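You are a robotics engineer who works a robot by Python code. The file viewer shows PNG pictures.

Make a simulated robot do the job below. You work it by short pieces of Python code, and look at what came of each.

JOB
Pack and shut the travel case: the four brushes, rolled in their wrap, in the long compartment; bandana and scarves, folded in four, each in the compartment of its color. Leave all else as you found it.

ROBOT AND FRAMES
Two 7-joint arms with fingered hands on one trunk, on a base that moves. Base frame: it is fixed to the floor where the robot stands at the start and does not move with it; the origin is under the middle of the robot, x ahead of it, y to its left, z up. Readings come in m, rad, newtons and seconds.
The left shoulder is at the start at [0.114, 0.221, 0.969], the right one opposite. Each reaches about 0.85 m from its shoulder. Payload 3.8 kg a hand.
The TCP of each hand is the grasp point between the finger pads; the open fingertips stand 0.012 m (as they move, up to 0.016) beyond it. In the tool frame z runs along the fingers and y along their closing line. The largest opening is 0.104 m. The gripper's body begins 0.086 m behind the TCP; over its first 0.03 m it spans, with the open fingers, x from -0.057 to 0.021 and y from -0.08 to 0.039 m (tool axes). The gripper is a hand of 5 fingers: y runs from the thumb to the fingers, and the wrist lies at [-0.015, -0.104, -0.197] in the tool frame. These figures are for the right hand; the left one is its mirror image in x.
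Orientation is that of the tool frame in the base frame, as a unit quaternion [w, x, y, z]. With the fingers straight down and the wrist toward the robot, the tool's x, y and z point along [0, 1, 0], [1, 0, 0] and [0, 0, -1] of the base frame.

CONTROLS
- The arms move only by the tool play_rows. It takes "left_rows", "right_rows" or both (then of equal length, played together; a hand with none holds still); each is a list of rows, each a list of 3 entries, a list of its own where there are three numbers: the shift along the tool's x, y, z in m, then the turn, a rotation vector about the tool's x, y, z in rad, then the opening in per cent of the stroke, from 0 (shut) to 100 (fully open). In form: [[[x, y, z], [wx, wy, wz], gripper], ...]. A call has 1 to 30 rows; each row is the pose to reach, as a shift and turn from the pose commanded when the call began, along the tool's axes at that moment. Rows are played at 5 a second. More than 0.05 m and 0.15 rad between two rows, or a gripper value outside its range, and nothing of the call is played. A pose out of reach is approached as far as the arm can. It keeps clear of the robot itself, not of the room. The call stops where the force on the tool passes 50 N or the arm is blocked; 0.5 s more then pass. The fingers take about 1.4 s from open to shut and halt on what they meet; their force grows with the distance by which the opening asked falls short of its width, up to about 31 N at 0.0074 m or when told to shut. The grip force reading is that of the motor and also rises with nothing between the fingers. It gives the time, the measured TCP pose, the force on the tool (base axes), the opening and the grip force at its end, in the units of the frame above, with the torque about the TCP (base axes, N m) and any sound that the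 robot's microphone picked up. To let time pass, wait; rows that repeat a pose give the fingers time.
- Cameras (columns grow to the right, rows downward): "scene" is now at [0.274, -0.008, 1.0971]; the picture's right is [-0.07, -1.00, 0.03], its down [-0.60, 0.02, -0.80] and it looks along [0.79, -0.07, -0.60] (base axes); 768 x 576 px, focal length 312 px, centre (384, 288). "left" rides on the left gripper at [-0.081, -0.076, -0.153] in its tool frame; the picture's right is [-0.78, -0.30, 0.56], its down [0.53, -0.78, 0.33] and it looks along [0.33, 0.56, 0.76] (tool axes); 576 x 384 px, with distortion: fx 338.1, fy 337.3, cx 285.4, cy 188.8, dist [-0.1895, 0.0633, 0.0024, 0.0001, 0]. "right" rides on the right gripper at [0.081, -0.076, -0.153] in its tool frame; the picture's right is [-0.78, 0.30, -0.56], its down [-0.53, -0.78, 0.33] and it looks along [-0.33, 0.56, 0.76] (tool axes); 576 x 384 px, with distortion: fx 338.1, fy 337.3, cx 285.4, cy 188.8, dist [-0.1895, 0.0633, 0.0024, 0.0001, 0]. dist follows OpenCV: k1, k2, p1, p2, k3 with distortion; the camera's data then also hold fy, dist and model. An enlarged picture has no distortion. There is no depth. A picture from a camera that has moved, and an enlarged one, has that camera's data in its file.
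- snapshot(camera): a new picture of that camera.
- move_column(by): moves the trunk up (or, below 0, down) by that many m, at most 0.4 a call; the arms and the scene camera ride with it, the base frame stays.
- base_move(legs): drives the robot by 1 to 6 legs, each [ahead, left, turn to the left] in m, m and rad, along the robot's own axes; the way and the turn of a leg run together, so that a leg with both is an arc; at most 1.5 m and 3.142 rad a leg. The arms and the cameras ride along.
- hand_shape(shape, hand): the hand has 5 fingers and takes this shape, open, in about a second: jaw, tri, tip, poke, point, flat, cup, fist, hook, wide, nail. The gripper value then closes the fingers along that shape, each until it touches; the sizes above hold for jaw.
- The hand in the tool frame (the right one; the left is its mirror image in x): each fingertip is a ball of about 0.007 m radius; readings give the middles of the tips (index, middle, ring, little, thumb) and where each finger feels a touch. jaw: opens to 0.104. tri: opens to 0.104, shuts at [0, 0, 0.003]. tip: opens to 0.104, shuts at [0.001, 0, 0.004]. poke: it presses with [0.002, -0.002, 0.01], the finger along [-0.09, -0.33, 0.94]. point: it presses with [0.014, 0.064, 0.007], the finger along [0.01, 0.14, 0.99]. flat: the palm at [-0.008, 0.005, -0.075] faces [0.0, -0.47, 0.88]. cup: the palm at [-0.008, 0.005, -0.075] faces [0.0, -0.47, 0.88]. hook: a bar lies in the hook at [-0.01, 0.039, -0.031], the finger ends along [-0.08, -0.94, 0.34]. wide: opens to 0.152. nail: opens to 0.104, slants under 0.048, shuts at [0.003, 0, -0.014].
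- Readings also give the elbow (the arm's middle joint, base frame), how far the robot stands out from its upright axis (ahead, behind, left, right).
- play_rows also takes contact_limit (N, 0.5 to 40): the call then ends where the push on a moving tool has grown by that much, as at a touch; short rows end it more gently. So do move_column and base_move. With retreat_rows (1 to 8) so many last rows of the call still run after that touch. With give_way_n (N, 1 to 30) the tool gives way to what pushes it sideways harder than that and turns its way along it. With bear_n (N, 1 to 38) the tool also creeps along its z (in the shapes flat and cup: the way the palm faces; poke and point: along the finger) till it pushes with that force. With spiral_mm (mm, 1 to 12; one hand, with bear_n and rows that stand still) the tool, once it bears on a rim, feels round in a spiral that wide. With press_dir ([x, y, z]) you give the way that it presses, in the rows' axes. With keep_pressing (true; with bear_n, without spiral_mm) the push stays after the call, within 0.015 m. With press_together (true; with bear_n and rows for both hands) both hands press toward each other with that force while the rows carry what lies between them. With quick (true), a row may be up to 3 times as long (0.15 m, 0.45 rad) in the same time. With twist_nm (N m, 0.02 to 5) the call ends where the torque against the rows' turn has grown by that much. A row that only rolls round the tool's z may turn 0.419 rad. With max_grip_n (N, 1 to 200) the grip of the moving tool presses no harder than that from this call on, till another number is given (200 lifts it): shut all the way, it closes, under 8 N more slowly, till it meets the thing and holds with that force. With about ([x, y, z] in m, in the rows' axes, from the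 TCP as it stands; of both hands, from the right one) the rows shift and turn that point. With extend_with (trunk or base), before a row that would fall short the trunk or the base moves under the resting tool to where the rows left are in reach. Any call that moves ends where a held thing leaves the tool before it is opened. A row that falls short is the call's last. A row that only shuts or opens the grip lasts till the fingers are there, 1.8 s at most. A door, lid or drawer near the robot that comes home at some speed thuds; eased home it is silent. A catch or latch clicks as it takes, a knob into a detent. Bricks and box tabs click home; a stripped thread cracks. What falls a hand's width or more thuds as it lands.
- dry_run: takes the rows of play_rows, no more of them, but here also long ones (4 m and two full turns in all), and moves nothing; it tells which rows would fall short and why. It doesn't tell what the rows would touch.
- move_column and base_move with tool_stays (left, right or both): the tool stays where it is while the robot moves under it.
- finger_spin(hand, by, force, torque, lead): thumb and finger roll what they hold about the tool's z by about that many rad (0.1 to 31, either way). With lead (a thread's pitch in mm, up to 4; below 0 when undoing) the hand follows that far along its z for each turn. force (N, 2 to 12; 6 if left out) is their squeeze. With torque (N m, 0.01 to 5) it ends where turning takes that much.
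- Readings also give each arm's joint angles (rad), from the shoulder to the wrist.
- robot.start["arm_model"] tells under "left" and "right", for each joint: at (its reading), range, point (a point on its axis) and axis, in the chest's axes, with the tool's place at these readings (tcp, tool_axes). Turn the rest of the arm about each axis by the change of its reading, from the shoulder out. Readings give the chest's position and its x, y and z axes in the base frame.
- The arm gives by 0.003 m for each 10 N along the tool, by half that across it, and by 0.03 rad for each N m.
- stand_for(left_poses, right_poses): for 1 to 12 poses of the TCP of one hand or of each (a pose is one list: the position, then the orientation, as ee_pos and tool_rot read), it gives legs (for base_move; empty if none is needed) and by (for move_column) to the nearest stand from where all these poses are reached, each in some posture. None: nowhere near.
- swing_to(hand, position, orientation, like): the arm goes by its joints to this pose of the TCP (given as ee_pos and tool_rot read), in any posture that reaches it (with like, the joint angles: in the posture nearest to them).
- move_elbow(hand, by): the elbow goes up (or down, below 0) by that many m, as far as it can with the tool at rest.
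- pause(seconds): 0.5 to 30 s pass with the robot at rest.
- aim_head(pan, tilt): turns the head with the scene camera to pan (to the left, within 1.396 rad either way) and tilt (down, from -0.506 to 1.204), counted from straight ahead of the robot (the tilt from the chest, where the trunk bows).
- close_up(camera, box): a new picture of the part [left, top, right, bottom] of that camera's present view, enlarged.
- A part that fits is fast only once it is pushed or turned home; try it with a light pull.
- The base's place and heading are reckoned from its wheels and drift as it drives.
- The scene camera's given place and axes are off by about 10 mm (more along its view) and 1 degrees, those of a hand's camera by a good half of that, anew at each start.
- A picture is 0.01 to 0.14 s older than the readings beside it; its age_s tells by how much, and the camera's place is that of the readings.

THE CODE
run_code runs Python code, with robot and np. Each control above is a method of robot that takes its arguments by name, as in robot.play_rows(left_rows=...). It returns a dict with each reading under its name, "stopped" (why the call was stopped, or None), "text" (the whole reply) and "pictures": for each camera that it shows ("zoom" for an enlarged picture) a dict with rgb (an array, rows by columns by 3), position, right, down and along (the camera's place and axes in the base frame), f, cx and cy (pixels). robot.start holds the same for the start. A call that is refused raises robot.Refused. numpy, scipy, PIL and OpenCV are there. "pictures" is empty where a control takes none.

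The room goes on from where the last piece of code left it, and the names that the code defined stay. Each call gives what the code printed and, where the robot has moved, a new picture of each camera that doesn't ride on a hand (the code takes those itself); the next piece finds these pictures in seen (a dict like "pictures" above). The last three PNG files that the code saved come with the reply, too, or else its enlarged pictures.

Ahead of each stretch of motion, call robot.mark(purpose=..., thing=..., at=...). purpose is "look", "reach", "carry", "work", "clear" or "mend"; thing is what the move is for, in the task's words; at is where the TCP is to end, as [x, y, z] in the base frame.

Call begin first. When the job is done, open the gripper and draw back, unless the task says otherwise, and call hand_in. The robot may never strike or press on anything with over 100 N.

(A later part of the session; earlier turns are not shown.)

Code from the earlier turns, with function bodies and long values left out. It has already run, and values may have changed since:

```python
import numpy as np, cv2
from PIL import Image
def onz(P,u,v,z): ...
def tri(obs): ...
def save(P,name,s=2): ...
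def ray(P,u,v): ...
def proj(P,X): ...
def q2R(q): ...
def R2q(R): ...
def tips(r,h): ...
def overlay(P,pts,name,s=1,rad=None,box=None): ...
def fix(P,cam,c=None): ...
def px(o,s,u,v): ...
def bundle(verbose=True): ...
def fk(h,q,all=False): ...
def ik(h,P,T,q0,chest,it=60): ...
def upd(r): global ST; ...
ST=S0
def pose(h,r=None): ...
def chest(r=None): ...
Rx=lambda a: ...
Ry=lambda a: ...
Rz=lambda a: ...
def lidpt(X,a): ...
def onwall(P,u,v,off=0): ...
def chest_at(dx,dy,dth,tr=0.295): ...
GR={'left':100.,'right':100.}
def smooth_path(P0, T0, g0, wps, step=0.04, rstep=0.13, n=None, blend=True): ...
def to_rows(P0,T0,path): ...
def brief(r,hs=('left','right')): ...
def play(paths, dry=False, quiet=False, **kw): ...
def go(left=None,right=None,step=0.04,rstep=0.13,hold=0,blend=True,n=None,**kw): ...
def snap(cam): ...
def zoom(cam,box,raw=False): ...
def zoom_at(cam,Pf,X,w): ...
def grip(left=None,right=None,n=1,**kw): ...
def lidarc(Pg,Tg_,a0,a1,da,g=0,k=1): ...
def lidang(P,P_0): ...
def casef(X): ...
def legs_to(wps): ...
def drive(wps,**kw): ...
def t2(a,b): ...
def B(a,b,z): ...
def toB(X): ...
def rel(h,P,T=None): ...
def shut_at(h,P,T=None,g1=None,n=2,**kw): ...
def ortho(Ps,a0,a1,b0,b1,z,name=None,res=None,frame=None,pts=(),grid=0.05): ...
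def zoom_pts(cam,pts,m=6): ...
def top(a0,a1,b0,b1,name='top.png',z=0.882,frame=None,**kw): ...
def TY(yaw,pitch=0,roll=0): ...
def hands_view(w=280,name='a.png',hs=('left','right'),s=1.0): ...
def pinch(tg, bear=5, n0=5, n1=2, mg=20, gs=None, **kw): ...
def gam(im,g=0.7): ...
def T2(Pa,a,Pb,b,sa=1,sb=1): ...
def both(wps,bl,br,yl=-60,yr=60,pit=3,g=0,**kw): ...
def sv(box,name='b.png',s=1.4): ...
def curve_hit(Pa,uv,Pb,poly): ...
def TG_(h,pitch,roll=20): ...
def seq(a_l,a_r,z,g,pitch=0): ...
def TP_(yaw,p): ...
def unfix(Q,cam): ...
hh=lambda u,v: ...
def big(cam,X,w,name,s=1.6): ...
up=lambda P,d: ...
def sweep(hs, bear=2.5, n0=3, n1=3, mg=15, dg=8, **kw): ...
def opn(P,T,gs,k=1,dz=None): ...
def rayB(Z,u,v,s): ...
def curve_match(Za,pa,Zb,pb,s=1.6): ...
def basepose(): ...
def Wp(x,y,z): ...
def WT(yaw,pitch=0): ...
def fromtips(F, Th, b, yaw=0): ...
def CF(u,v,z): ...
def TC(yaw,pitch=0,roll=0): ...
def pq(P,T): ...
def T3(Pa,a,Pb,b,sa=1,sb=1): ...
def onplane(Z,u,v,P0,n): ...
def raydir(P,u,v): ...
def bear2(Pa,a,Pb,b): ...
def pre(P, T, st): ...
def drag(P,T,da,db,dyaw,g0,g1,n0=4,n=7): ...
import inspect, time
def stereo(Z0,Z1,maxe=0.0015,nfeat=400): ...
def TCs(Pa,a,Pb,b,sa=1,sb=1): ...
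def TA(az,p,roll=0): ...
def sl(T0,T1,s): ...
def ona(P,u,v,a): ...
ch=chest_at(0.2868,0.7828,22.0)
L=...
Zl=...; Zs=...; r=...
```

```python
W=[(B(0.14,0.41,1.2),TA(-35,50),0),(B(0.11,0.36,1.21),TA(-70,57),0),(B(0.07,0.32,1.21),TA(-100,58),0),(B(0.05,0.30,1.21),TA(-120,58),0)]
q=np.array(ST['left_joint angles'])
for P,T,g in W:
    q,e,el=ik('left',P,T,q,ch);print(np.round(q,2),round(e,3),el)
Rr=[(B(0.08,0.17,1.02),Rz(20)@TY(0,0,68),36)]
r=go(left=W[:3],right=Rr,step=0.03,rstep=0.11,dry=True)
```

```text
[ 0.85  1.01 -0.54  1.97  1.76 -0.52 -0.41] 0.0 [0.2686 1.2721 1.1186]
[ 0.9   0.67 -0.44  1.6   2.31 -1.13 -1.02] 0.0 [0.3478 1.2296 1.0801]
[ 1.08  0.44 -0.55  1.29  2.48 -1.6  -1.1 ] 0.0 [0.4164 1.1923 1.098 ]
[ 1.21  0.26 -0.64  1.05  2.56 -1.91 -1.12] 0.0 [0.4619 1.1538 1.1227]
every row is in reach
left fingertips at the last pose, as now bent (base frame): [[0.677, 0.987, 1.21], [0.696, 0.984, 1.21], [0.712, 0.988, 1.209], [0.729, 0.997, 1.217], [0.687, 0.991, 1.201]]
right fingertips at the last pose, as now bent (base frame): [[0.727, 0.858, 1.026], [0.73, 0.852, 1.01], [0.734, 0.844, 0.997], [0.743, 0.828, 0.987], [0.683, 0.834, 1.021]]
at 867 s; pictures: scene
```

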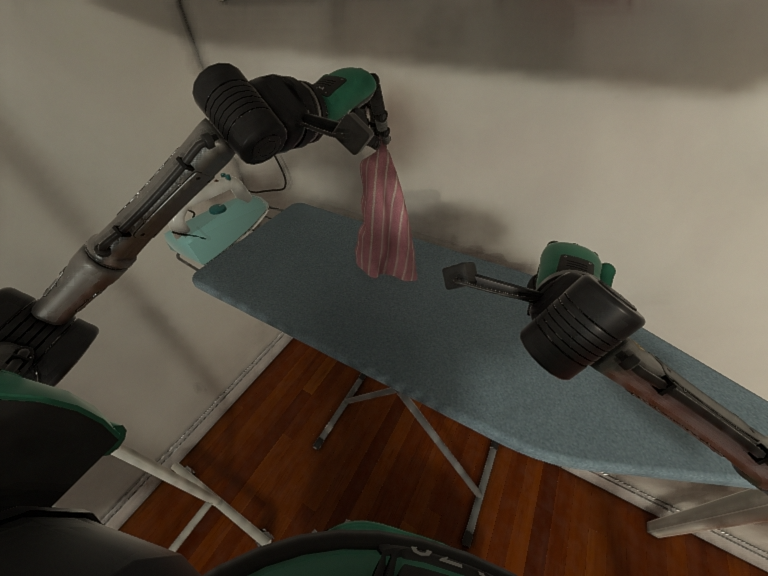

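```python
robot.mark(purpose='reach',thing='pink scarf',at=[float(v) for v in B(0.07,0.27,1.02)])
r=go(left=W[:3],right=Rr,step=0.03,rstep=0.1,max_grip_n=18)
time.sleep(2)
Zs=sv([380,150,540,370],'b.png',s=1.5)
Zr=big('right',B(0.07,0.30,1.03),480,'a.png',s=1.8)
```

```text
t 871.1 stopped: None 
  left [0.6856, 0.992, 1.2076] F [0.3, -0.4, 0.5] w 0.0 gf 17.8 q [1.063, 0.391, -0.473, 1.278, 2.409, -1.649, -1.066] el [0.4198, 1.1803, 1.0915] []
  right [0.7066, 0.8434, 1.0218] F [-0.4, -0.3, -0.8] w 0.0357 gf 0.1 q [-0.017, 1.124, -0.22, 2.234, 1.669, -0.428, 0.654] el [0.5085, 0.3519, 1.083] []
  NOTE: left joints allow a turn about the tool's z of: [0.524, -4.014] | right joints allow a turn about the tool's z of: [2.967, 0.0]
at 874 s; pictures: scene, b.png, a.png
```

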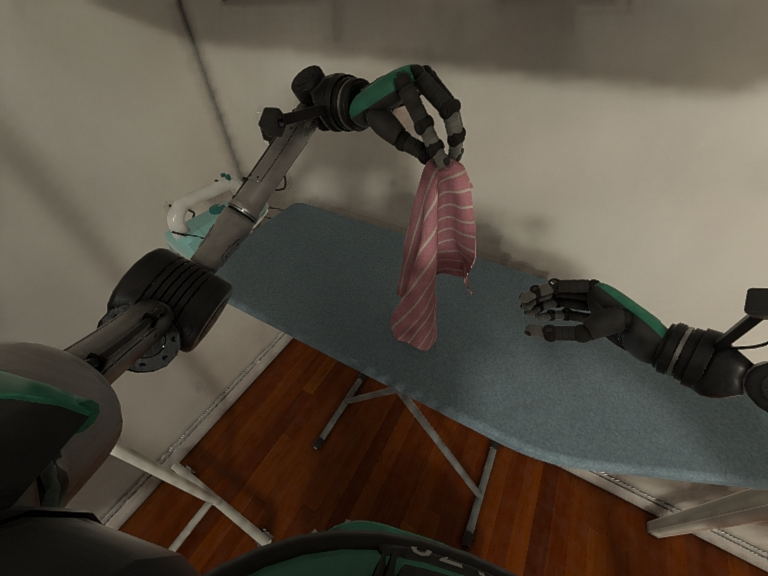

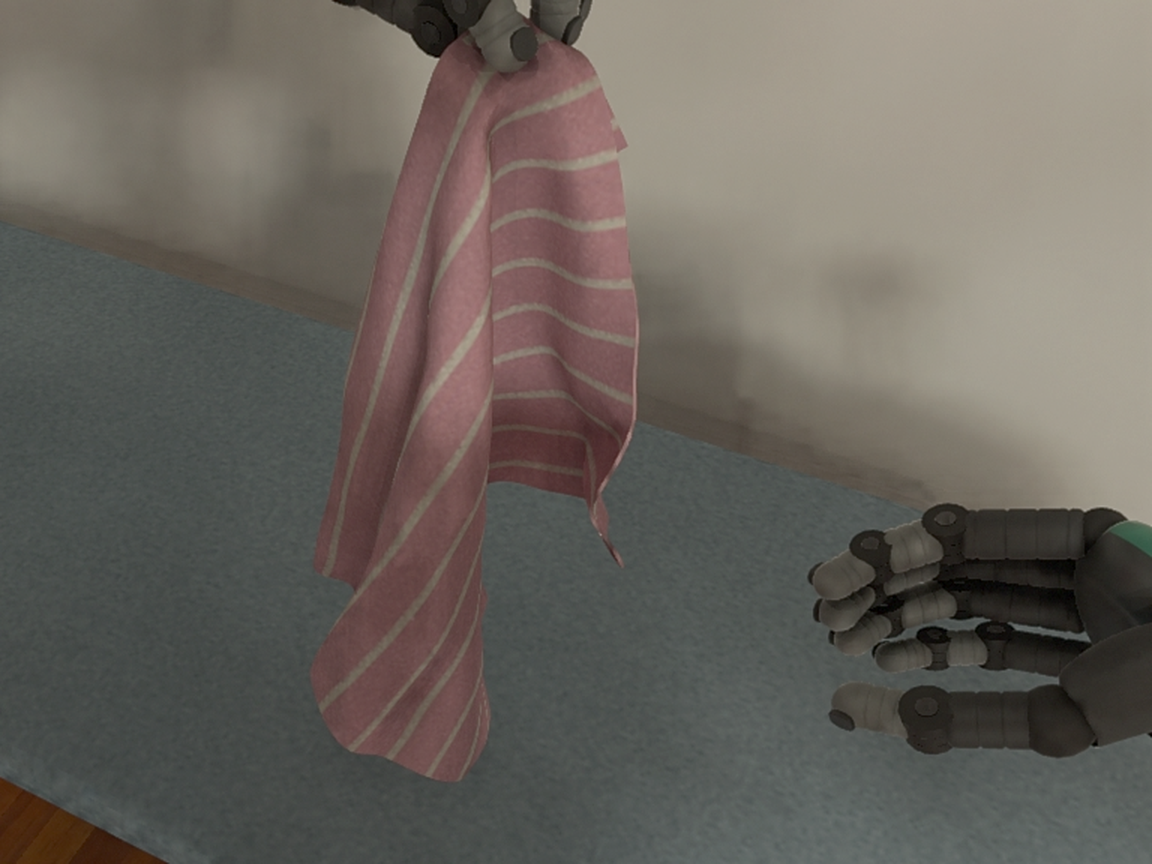

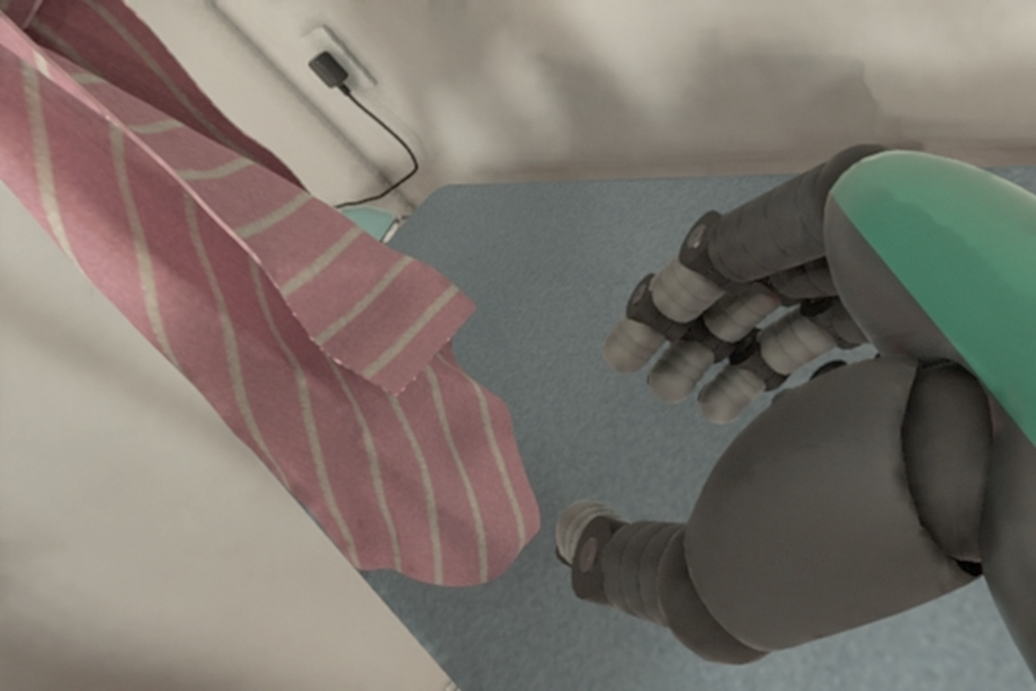

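```python
for k,(a,b) in {'Q':((622,567),(394,394)),'bend':((591,500),(477,307)),'s12':((606,530),(366,374))}.items(): print(k,T2(Zs,a,Zr,b,1.5,1.8))
qr=np.array(ST['right_joint angles'])
for psi in (-10,-25,-40):
    q,e,el=ik('right',B(0.15,0.31,1.0),Rz(psi)@TY(0,0,70),np.array([0.4,0.2,-0.7,1.8,0.1,-0.6,1.6]),ch);print(psi,np.round(q,2),round(e,3),el)
```

```text
Q (array([0.0529, 0.2488, 1.0419]), [array([ 0., -0.]), array([0., 0.])])
bend (array([0.0983, 0.2745, 1.0247]), [array([ 0.1, -0.8]), array([0.1, 0.7])])
s12 (array([0.0542, 0.2571, 1.0518]), [array([-0.3,  4. ]), array([-0.8, -3.5])])
-10 [ 0.2   0.31 -0.53  2.07  0.01 -0.74  1.7 ] 0.0 [0.4832 0.5422 0.9438]
-25 [ 0.05  0.02 -0.52  2.08 -0.47 -0.83  1.79] 0.0 [0.4142 0.605  0.928 ]
-40 [-0.04 -0.24 -0.55  2.   -0.95 -0.87  1.98] 0.0 [0.3614 0.6646 0.9394]
at 874 s; pictures: none, as the robot has not moved
```

```python
Tg=Rz(-10)@TY(0,0,80)
L=[(B(0.12,0.37,1.19),TA(-55,57),0)];Rr=[(B(0.145,0.235,1.035),Tg,32)]
r=go(left=L,right=Rr,step=0.02,rstep=0.07,dry=True)
if 'every row' in r['text']:
    r=go(left=L,right=Rr,step=0.02,rstep=0.07,max_grip_n=18)
    time.sleep(2.5)
    Zs=sv([400,160,540,320],'b.png',s=1.5)
    Zr=big('right',B(0.15,0.32,1.03),400,'a.png',s=1.8)
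```

```text
every row is in reach
left fingertips at the last pose, as now bent (base frame): [[0.727, 1.036, 1.191], [0.743, 1.046, 1.193], [0.751, 1.061, 1.191], [0.757, 1.079, 1.2], [0.731, 1.047, 1.184]]
right fingertips at the last pose, as now bent (base frame): [[0.794, 0.914, 1.04], [0.794, 0.911, 1.023], [0.793, 0.905, 1.008], [0.794, 0.89, 0.994], [0.742, 0.916, 1.035]]
t 877.6 stopped: None 
  left [0.7311, 1.0453, 1.1915] F [-0.1, 1.0, -0.3] w 0.0 gf 18.1 q [0.717, 0.733, -0.34, 1.808, 2.115, -0.86, -0.897] el [0.3077, 1.2334, 1.057] []
  right [0.7678, 0.9115, 1.0345] F [-0.4, 0.9, -0.6] w 0.0334 gf 0.1 q [-0.028, 0.333, -0.248, 2.227, 0.349, -0.593, 1.449] el [0.4273, 0.5066, 0.9397] []
  NOTE: left joints allow a turn about the tool's z of: [2.443, -0.524] | right joints allow a turn about the tool's z of: [2.094, -5.76]
at 880 s; pictures: scene, b.png, a.png
```

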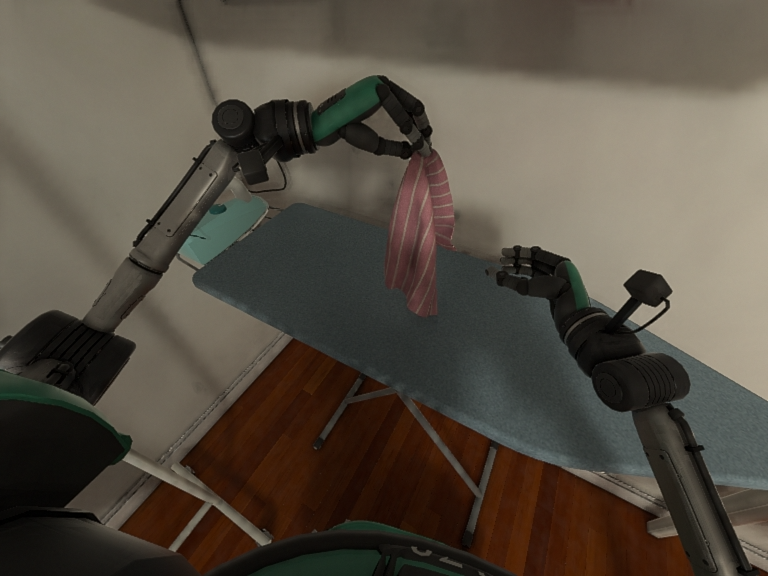

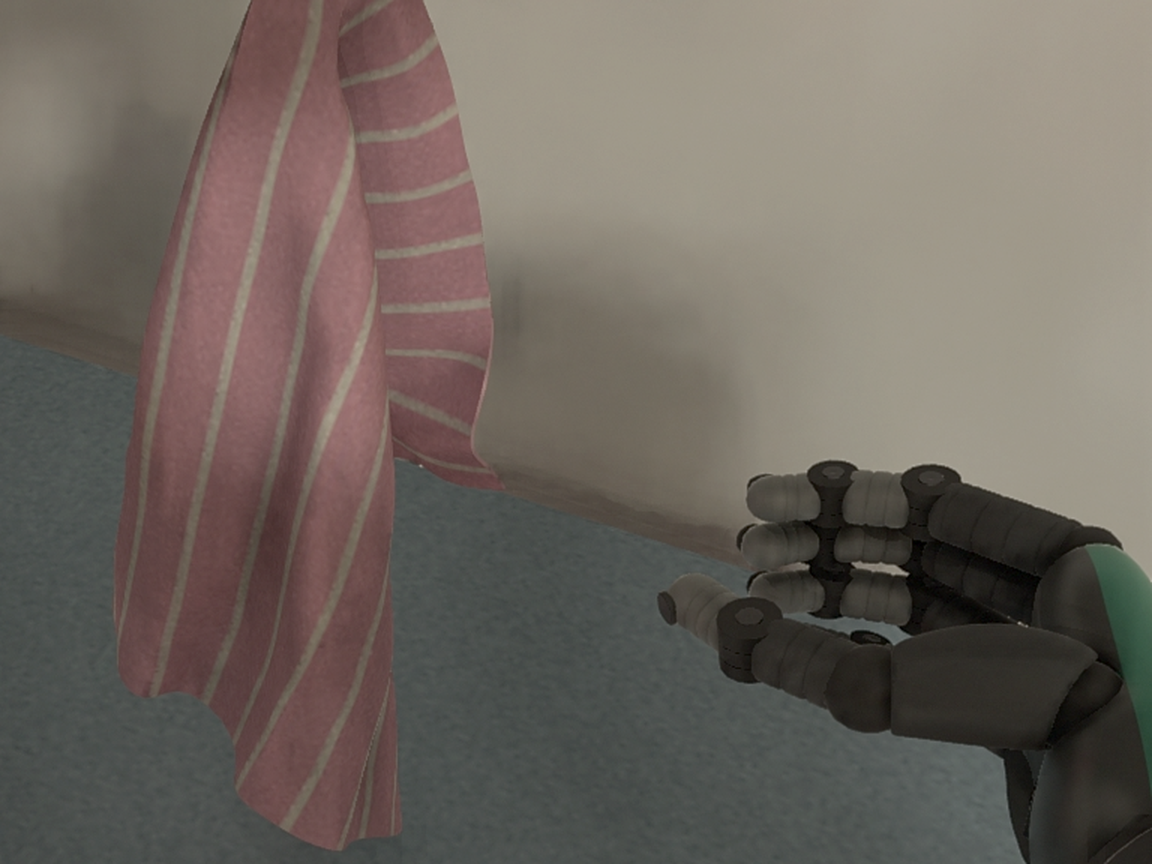

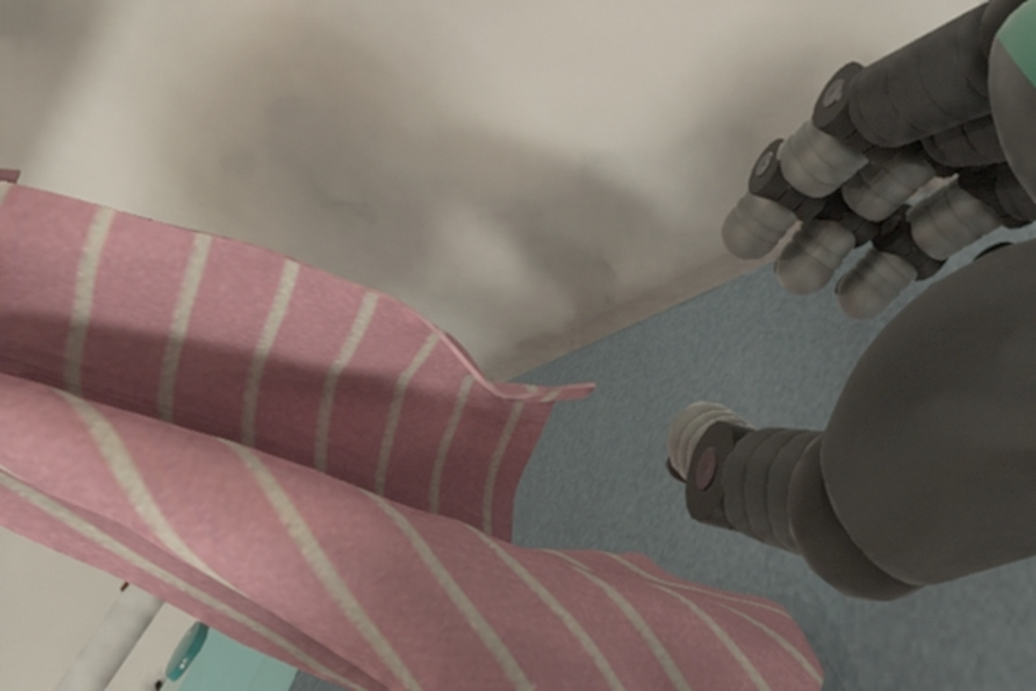

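```python
for k,(a,b) in {'Q':((504,488),(595,388)),'sL':((487,471),(552,393)),'sL-1':((471,433),(490,388)),'sL-2':((485,364),(440,336)),'sL-3':((490,303),(372,294)),'sL-4':((483,241),(292,262))}.items(): print(k,T2(Zs,a,Zr,b,1.5,1.8))
```

```text
Q (array([0.1536, 0.3083, 1.0236]), [array([-0.2,  1. ]), array([-0.5, -0.8])])
sL (array([0.1477, 0.3129, 1.0332]), [array([ 0.1, -0.3]), array([0.1, 0.2])])
sL-1 (array([0.1429, 0.3184, 1.0486]), [array([ 0.1, -0.3]), array([0.1, 0.3])])
sL-2 (array([0.1501, 0.32  , 1.0675]), [array([-0.4,  1.1]), array([-0.5, -1. ])])
sL-3 (array([0.1516, 0.322 , 1.0874]), [array([ 0.1, -0.2]), array([0.1, 0.2])])
sL-4 (array([0.1507, 0.3265, 1.1068]), [array([ 0.4, -0.9]), array([0.4, 0.8])])
at 880 s; pictures: none, as the robot has not moved
```

```python
Tg=Rz(-22)@TY(0,0,82);Pg=B(0.153,0.328,1.043)
Rr=[(Pg-0.045*Tg[:,2],Tg,30),(Pg,Tg,28)]
r=go(right=Rr,step=0.018,rstep=0.1,dry=True)
if 'every row' in r['text']:
    r=go(right=Rr,step=0.018,rstep=0.1)
    Zr=big('right',Pg,300,'a0.png',s=1.4)
    r=play({'right':[(Pg,Tg,g) for g in (18,8,0,0,0)]},max_grip_n=18)
    r=grip(right=0,n=1,max_grip_n=18)
    Zr=big('right',Pg,300,'a.png',s=1.4)
    Zs=sv([400,160,540,320],'b.png',s=1.4)
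```

```text
every row is in reach
right fingertips at the last pose, as now bent (base frame): [[0.791, 1.003, 1.049], [0.79, 1.001, 1.032], [0.789, 0.996, 1.017], [0.786, 0.981, 1.003], [0.743, 1.016, 1.043]]
t 881.8 stopped: None 
  right [0.7663, 1.0076, 1.0433] F [0.3, 0.2, 0.4] w 0.0295 gf 0.0 q [0.098, 0.021, -0.522, 2.053, -0.447, -0.667, 1.911] el [0.4233, 0.6068, 0.928] []
  NOTE: right joints allow a turn about the tool's z of: [0.698, -5.411]
t 885.3 stopped: None 
  right [0.7677, 1.0048, 1.0434] F [-0.3, -0.4, 0.3] w 0.004 gf 18.0 q [0.11, 0.049, -0.531, 2.054, -0.447, -0.675, 1.943] el [0.4293, 0.6031, 0.9308] []
  NOTE: right joints allow a turn about the tool's z of: [0.698, -5.411]
t 885.7 stopped: None 
  right [0.7677, 1.0048, 1.0434] F [0.1, -0.6, -0.2] w 0.0039 gf 17.4 q [0.11, 0.049, -0.531, 2.054, -0.447, -0.675, 1.943] el [0.4293, 0.6031, 0.9308] []
  NOTE: right joints allow a turn about the tool's z of: [0.698, -5.411]
at 886 s; pictures: scene, a0.png, a.png, b.png
```

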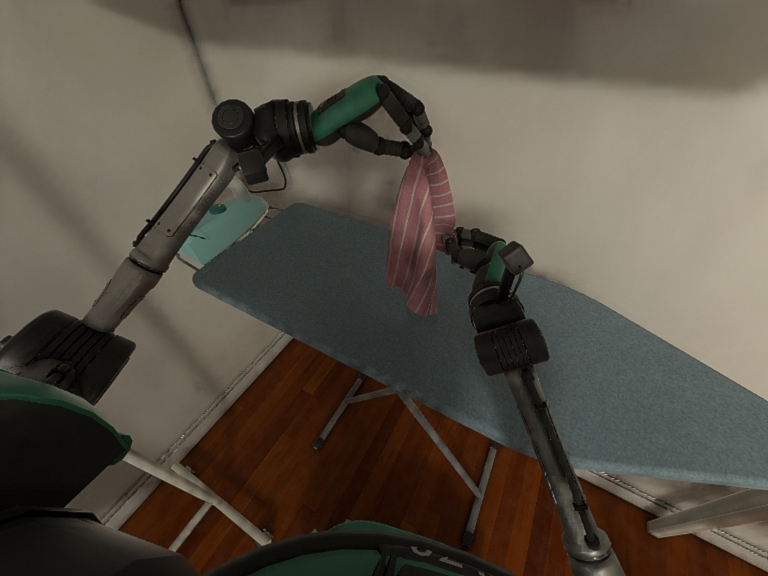

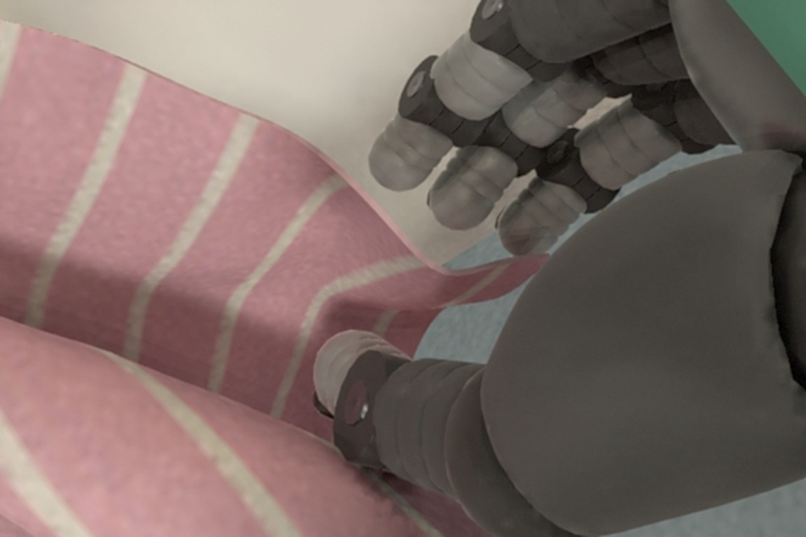

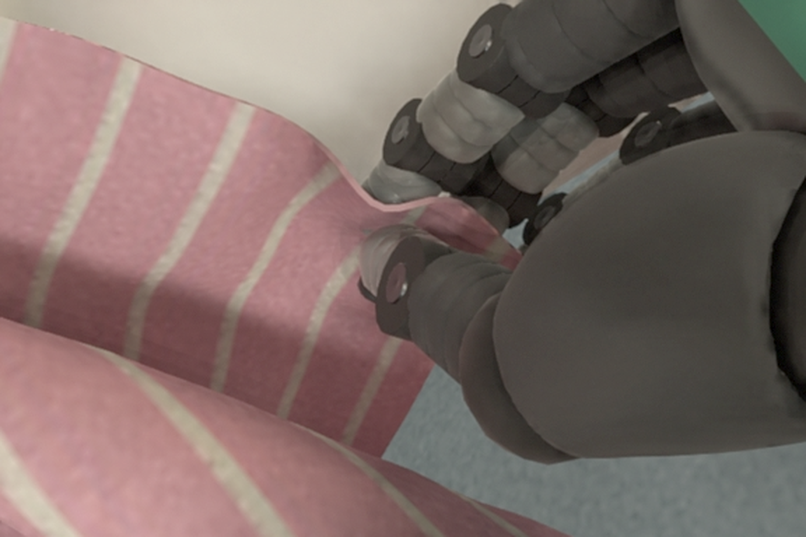

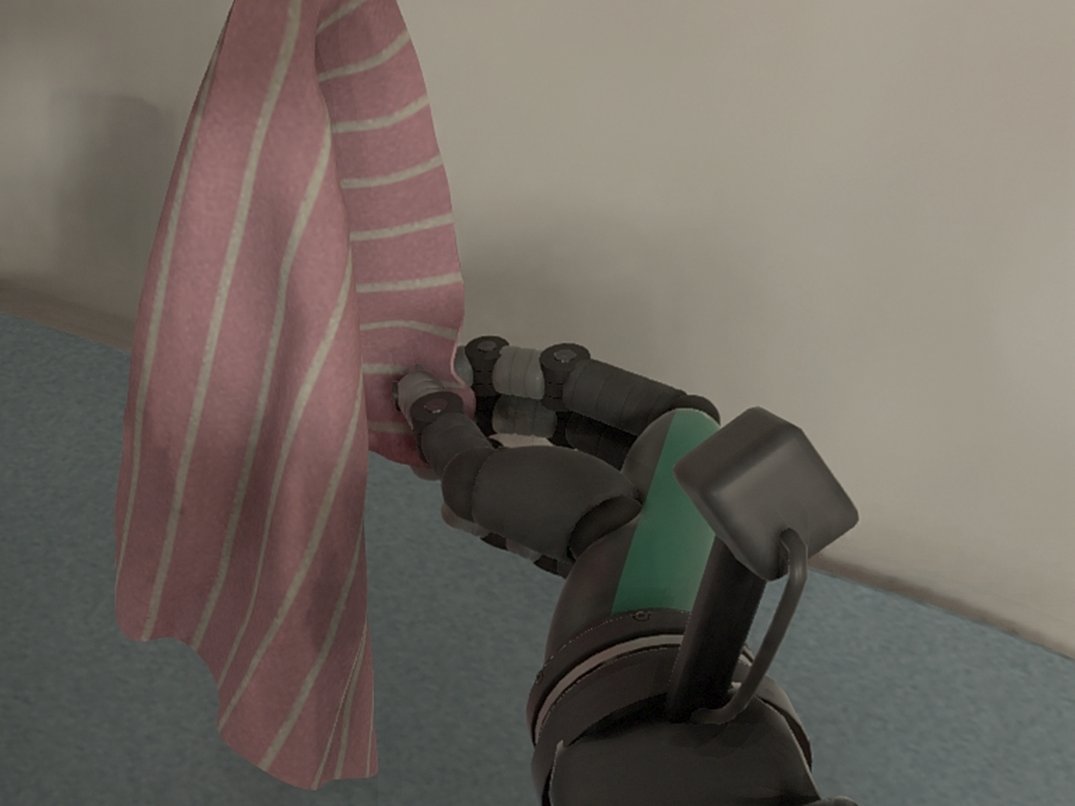

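```python
print(toB(pose('left')[0]),toB(pose('right')[0]),GR)
```

```text
[0.1208 0.3701 1.1916] [0.1536 0.3266 1.0434] {'left': 0.0, 'right': 0.0}
at 886 s; pictures: none, as the robot has not moved
```

```python
Z1=big('scene',B(0.14,0.35,1.08),260,'a.png',1.3)
H=hands_view(380,'b.png',s=1.3)
P=snap('scene');save(P,'c.png')
```

```text
at 886 s; pictures: a.png, b.png, c.png
```

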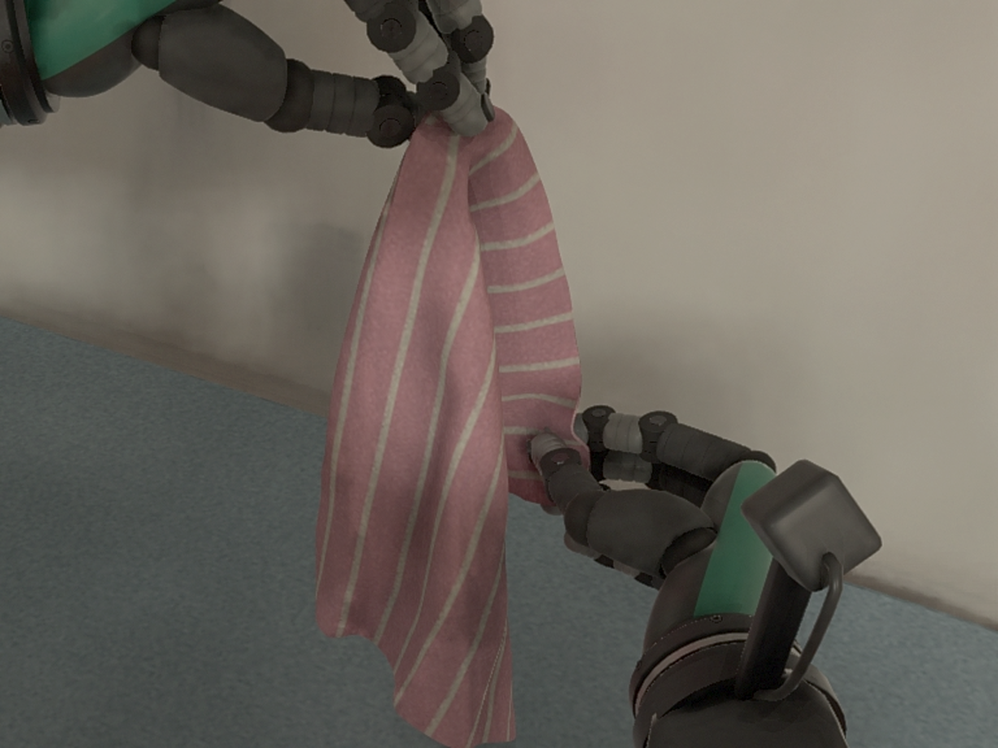

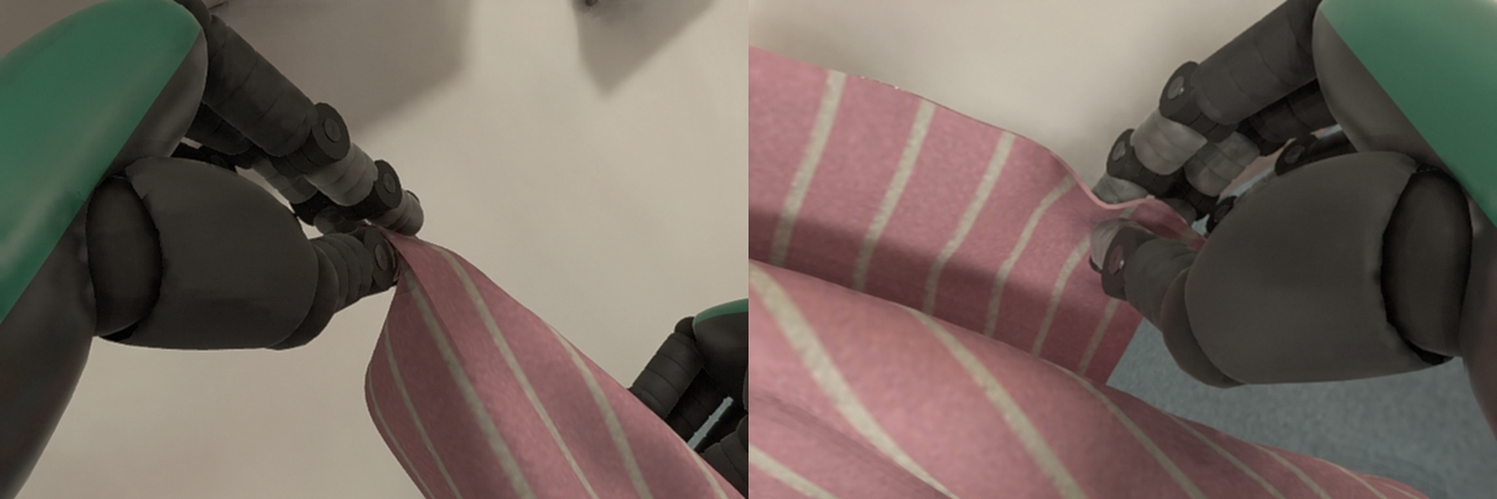

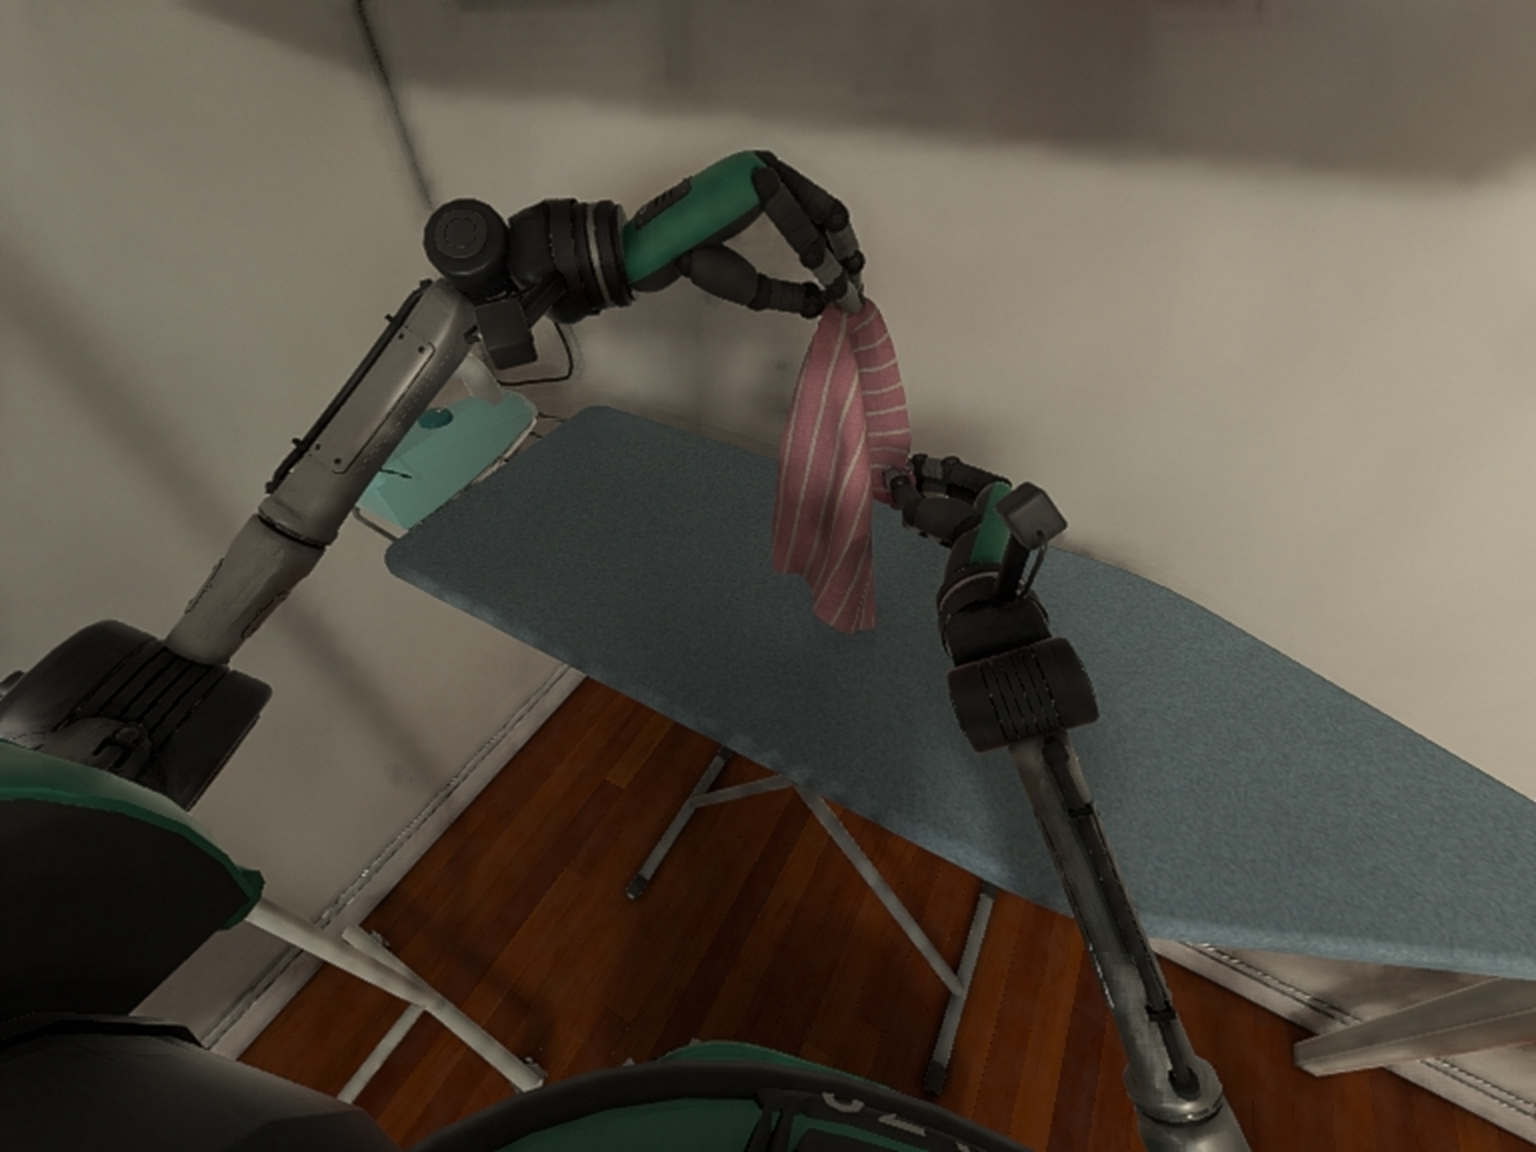

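```python
T0=pose('right')[1];T1=TY(12,46);L0=pose('left')[1];L1=TA(-40,48)
Rw=[(B(0.16,0.292,1.10),sl(T0,T1,.35),0),(B(0.165,0.285,1.16),sl(T0,T1,.7),0),(B(0.17,0.31,1.215),T1,0)]
Lw=[(B(0.125,0.405,1.185),sl(L0,L1,.35),0),(B(0.13,0.43,1.16),sl(L0,L1,.7),0),(B(0.14,0.41,1.108),L1,0)]
N=14
pr=smooth_path(*pose('right'),0,Rw,N=None) if False else smooth_path(*pose('right'),0,Rw,0.04,0.13,N)
pl=smooth_path(*pose('left'),0,Lw,0.04,0.13,N)
print([round(float(np.linalg.norm(a[0]-b[0])),3) for a,b in zip(pr,pl)])
r=play({'left':pl,'right':pr},dry=True)
```

```text
[0.154, 0.148, 0.143, 0.142, 0.142, 0.139, 0.138, 0.138, 0.138, 0.138, 0.138, 0.139, 0.145, 0.149]
every row is in reach
left fingertips at the last pose, as now bent (base frame): [[0.744, 1.077, 1.107], [0.757, 1.091, 1.108], [0.761, 1.108, 1.107], [0.764, 1.126, 1.117], [0.744, 1.089, 1.101]]
right fingertips at the last pose, as now bent (base frame): [[0.791, 0.997, 1.217], [0.792, 0.981, 1.219], [0.793, 0.963, 1.22], [0.789, 0.948, 1.233], [0.782, 0.989, 1.213]]
at 886 s; pictures: scene
```

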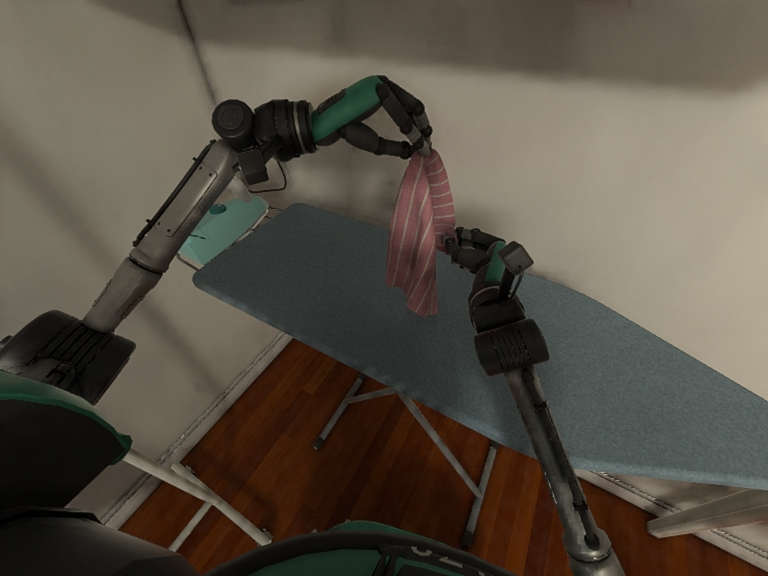

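```python
print(ST['right_elbow'],toB(np.array(ST['right_elbow'])))
robot.mark(purpose='work',thing='pink scarf',at=[float(v) for v in B(0.17,0.31,1.215)])
r=play({'left':pl[:9],'right':pr[:9]})
if r['right_elbow'][2]<1.24 and not r['stopped']:
    r=play({'left':pl[9:],'right':pr[9:]})
Z1=big('scene',B(0.15,0.35,1.08),300,'a.png',1.3)
H=hands_view(380,'b.png',s=1.3)
```

```text
[0.4293, 0.6031, 0.9308] [-0.2185 -0.0441  0.9308]
t 888.0 stopped: None 
  left [0.7363, 1.0973, 1.147] F [1.0, 0.4, -0.2] w 0.0 gf 18.4 q [0.646, 0.871, -0.346, 1.841, 1.988, -0.752, -0.805] el [0.2724, 1.2478, 1.069] []
  right [0.7817, 0.9644, 1.1524] F [0.4, 0.3, -0.2] w 0.0039 gf 17.5 q [0.742, 0.225, -0.773, 2.18, -0.36, -1.543, 1.178] el [0.5976, 0.6187, 1.0057] []
  NOTE: left joints allow a turn about the tool's z of: [2.618, -0.349] | right joints allow a turn about the tool's z of: [0.873, -4.887]
t 889.9 stopped: None 
  left [0.7485, 1.0854, 1.1081] F [-0.6, -0.4, 0.5] w 0.0 gf 18.1 q [0.611, 0.878, -0.429, 1.874, 1.888, -0.625, -0.78] el [0.2665, 1.2439, 1.0618] []
  right [0.7854, 0.9879, 1.2144] F [0.4, 0.1, -0.8] w 0.0039 gf 17.9 q [1.108, 0.113, -0.929, 1.962, -0.353, -1.754, 0.761] el [0.647, 0.6778, 1.0836] []
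  NOTE: left joints allow a turn about the tool's z of: [2.618, -0.175] | right joints allow a turn about the tool's z of: [0.873, -4.189]
at 893 s; pictures: scene, a.png, b.png
```

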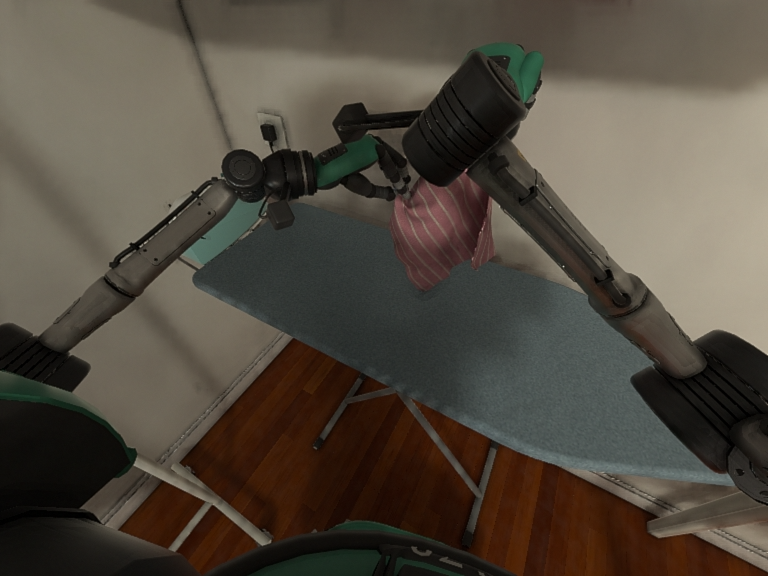

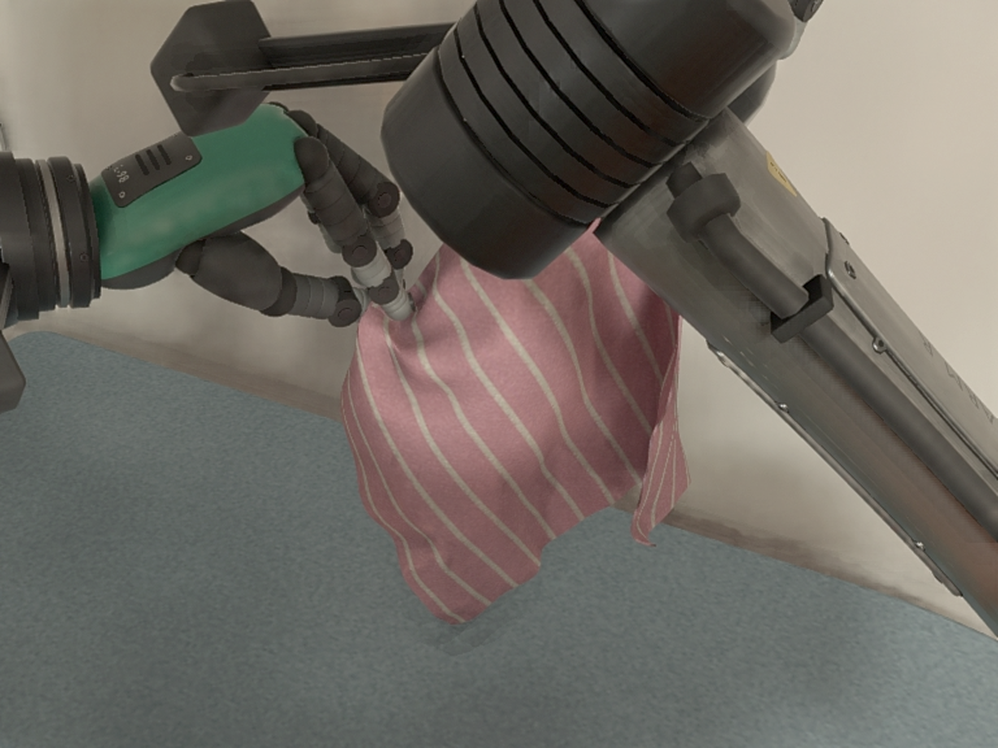

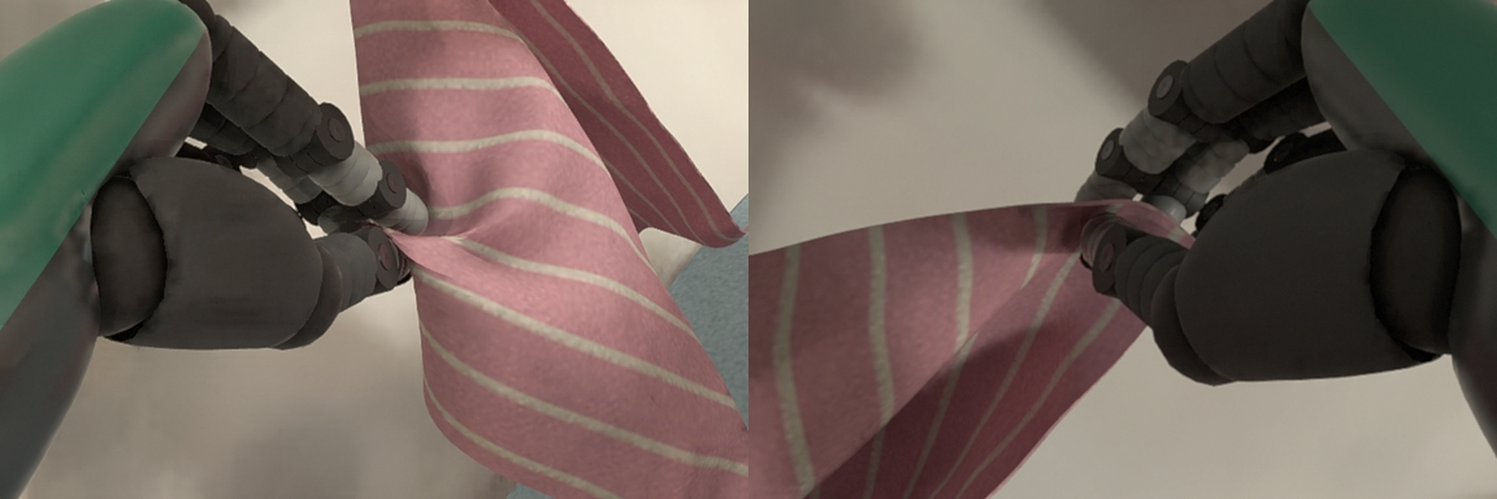

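```python
Lp=Rz(-50)@TY(0,0,-70)
L0=pose('left')[1]
wp=[(B(0.15,0.385,1.085),L0,0)]
wp2=[(B(0.125,0.42,1.09),L0,45),(B(0.085,0.48,1.04),Lp,55)]
r=go(left=wp+wp2,dry=True)
robot.mark(purpose='clear',thing='pink scarf',at=[float(v) for v in B(0.085,0.48,1.04)])
r=go(left=wp,step=0.025)
r=grip(left=40)
Z1=big('scene',B(0.15,0.35,1.05),300,'a.png',1.3)
H=hands_view(380,'b.png',s=1.3)
```

```text
left hand would fall short: row 14, 15 (row 14: joint 6 at its end (1 is at the shoulder); short by 0.004 m and 0.07 rad; the last pose is in reach with the trunk moved by -0.15 m; with extend_with the robot looks for a place from which the rows are in reach)
left fingertips at the last pose, as now bent (base frame): [[0.682, 1.145, 1.046], [0.688, 1.147, 1.028], [0.691, 1.157, 1.014], [0.705, 1.168, 1.004], [0.678, 1.154, 1.037]]
t 894.7 stopped: None 
  left [0.7593, 1.0604, 1.0865] F [0.5, -0.5, 1.5] w 0.0 gf 17.8 q [0.607, 0.826, -0.492, 1.871, 1.817, -0.572, -0.773] el [0.2748, 1.2384, 1.0521] []
  NOTE: left joints allow a turn about the tool's z of: [2.793, -0.175]
t 896.1 stopped: None 
  left [0.7593, 1.0605, 1.086] F [-0.3, -0.2, -0.2] w 0.041 gf 0.1 q [0.607, 0.826, -0.492, 1.871, 1.817, -0.572, -0.773] el [0.2748, 1.2384, 1.0521] []
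  NOTE: left joints allow a turn about the tool's z of: [2.793, -0.175]
at 900 s; pictures: scene, a.png, b.png
```

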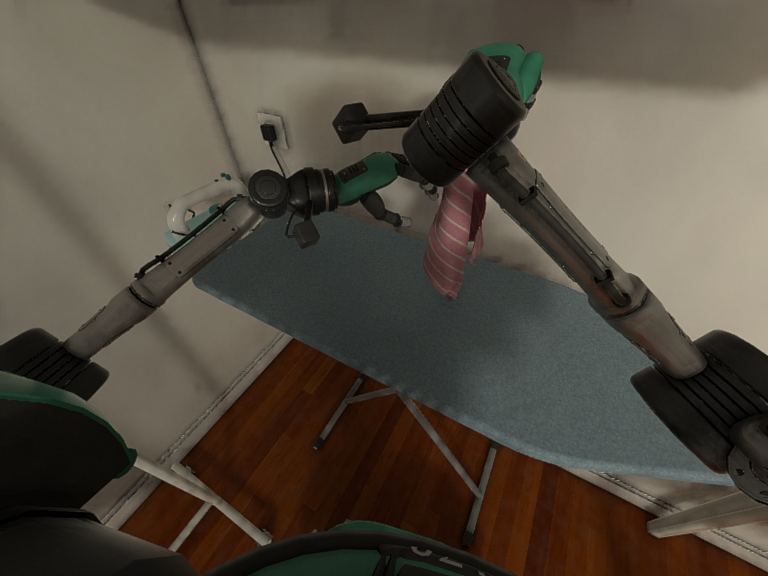

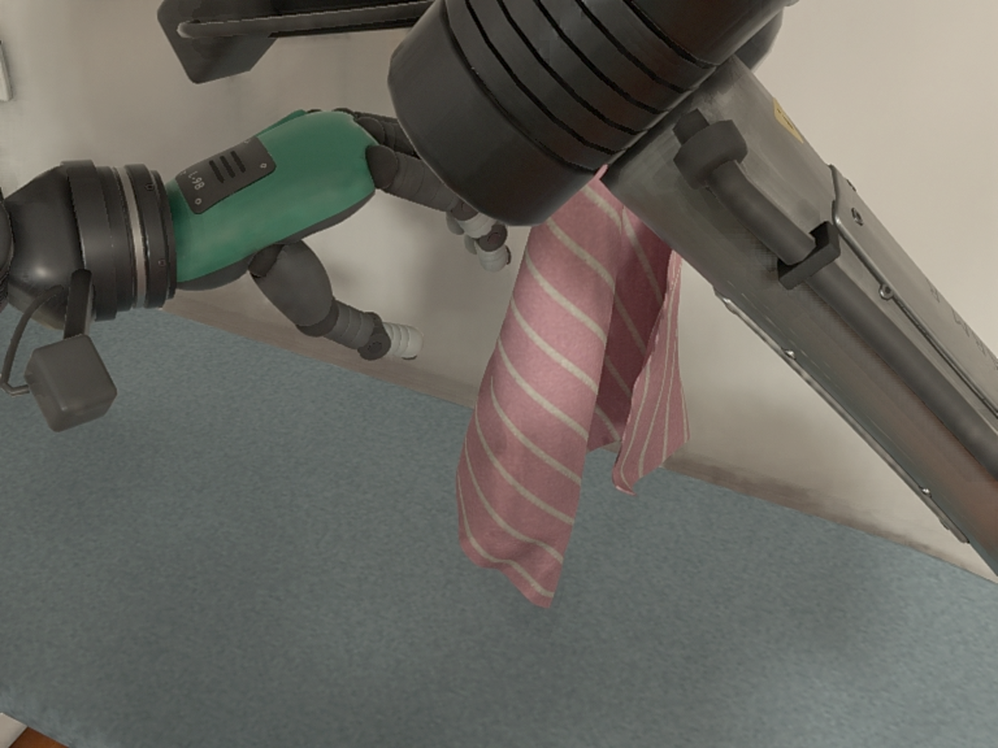

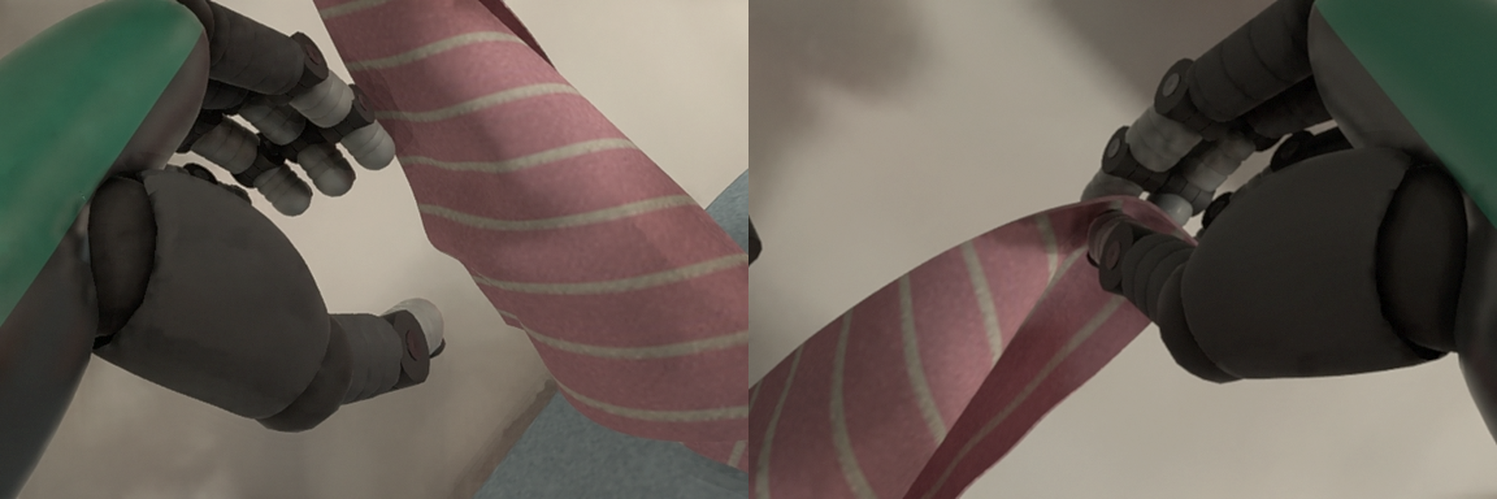

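```python
PL=snap('left');ZL=zoom_at('left',PL,B(0.16,0.35,1.03),420)
Image.fromarray(gam(ZL['rgb'])).resize((1152,768),Image.LANCZOS).save('a.png')
print(ZL['rgb'].shape,toB(np.array(ZL['position'])))
PR=snap('right');Image.fromarray(gam(PR['rgb'])).resize((1152,768),Image.LANCZOS).save('b.png')
ZS=big('scene',B(0.16,0.34,1.04),170,'c.png',1.3)
```

```text
(384, 576, 3) [-0.0231  0.4204  1.1312]
at 903 s; pictures: a.png, b.png, c.png
```

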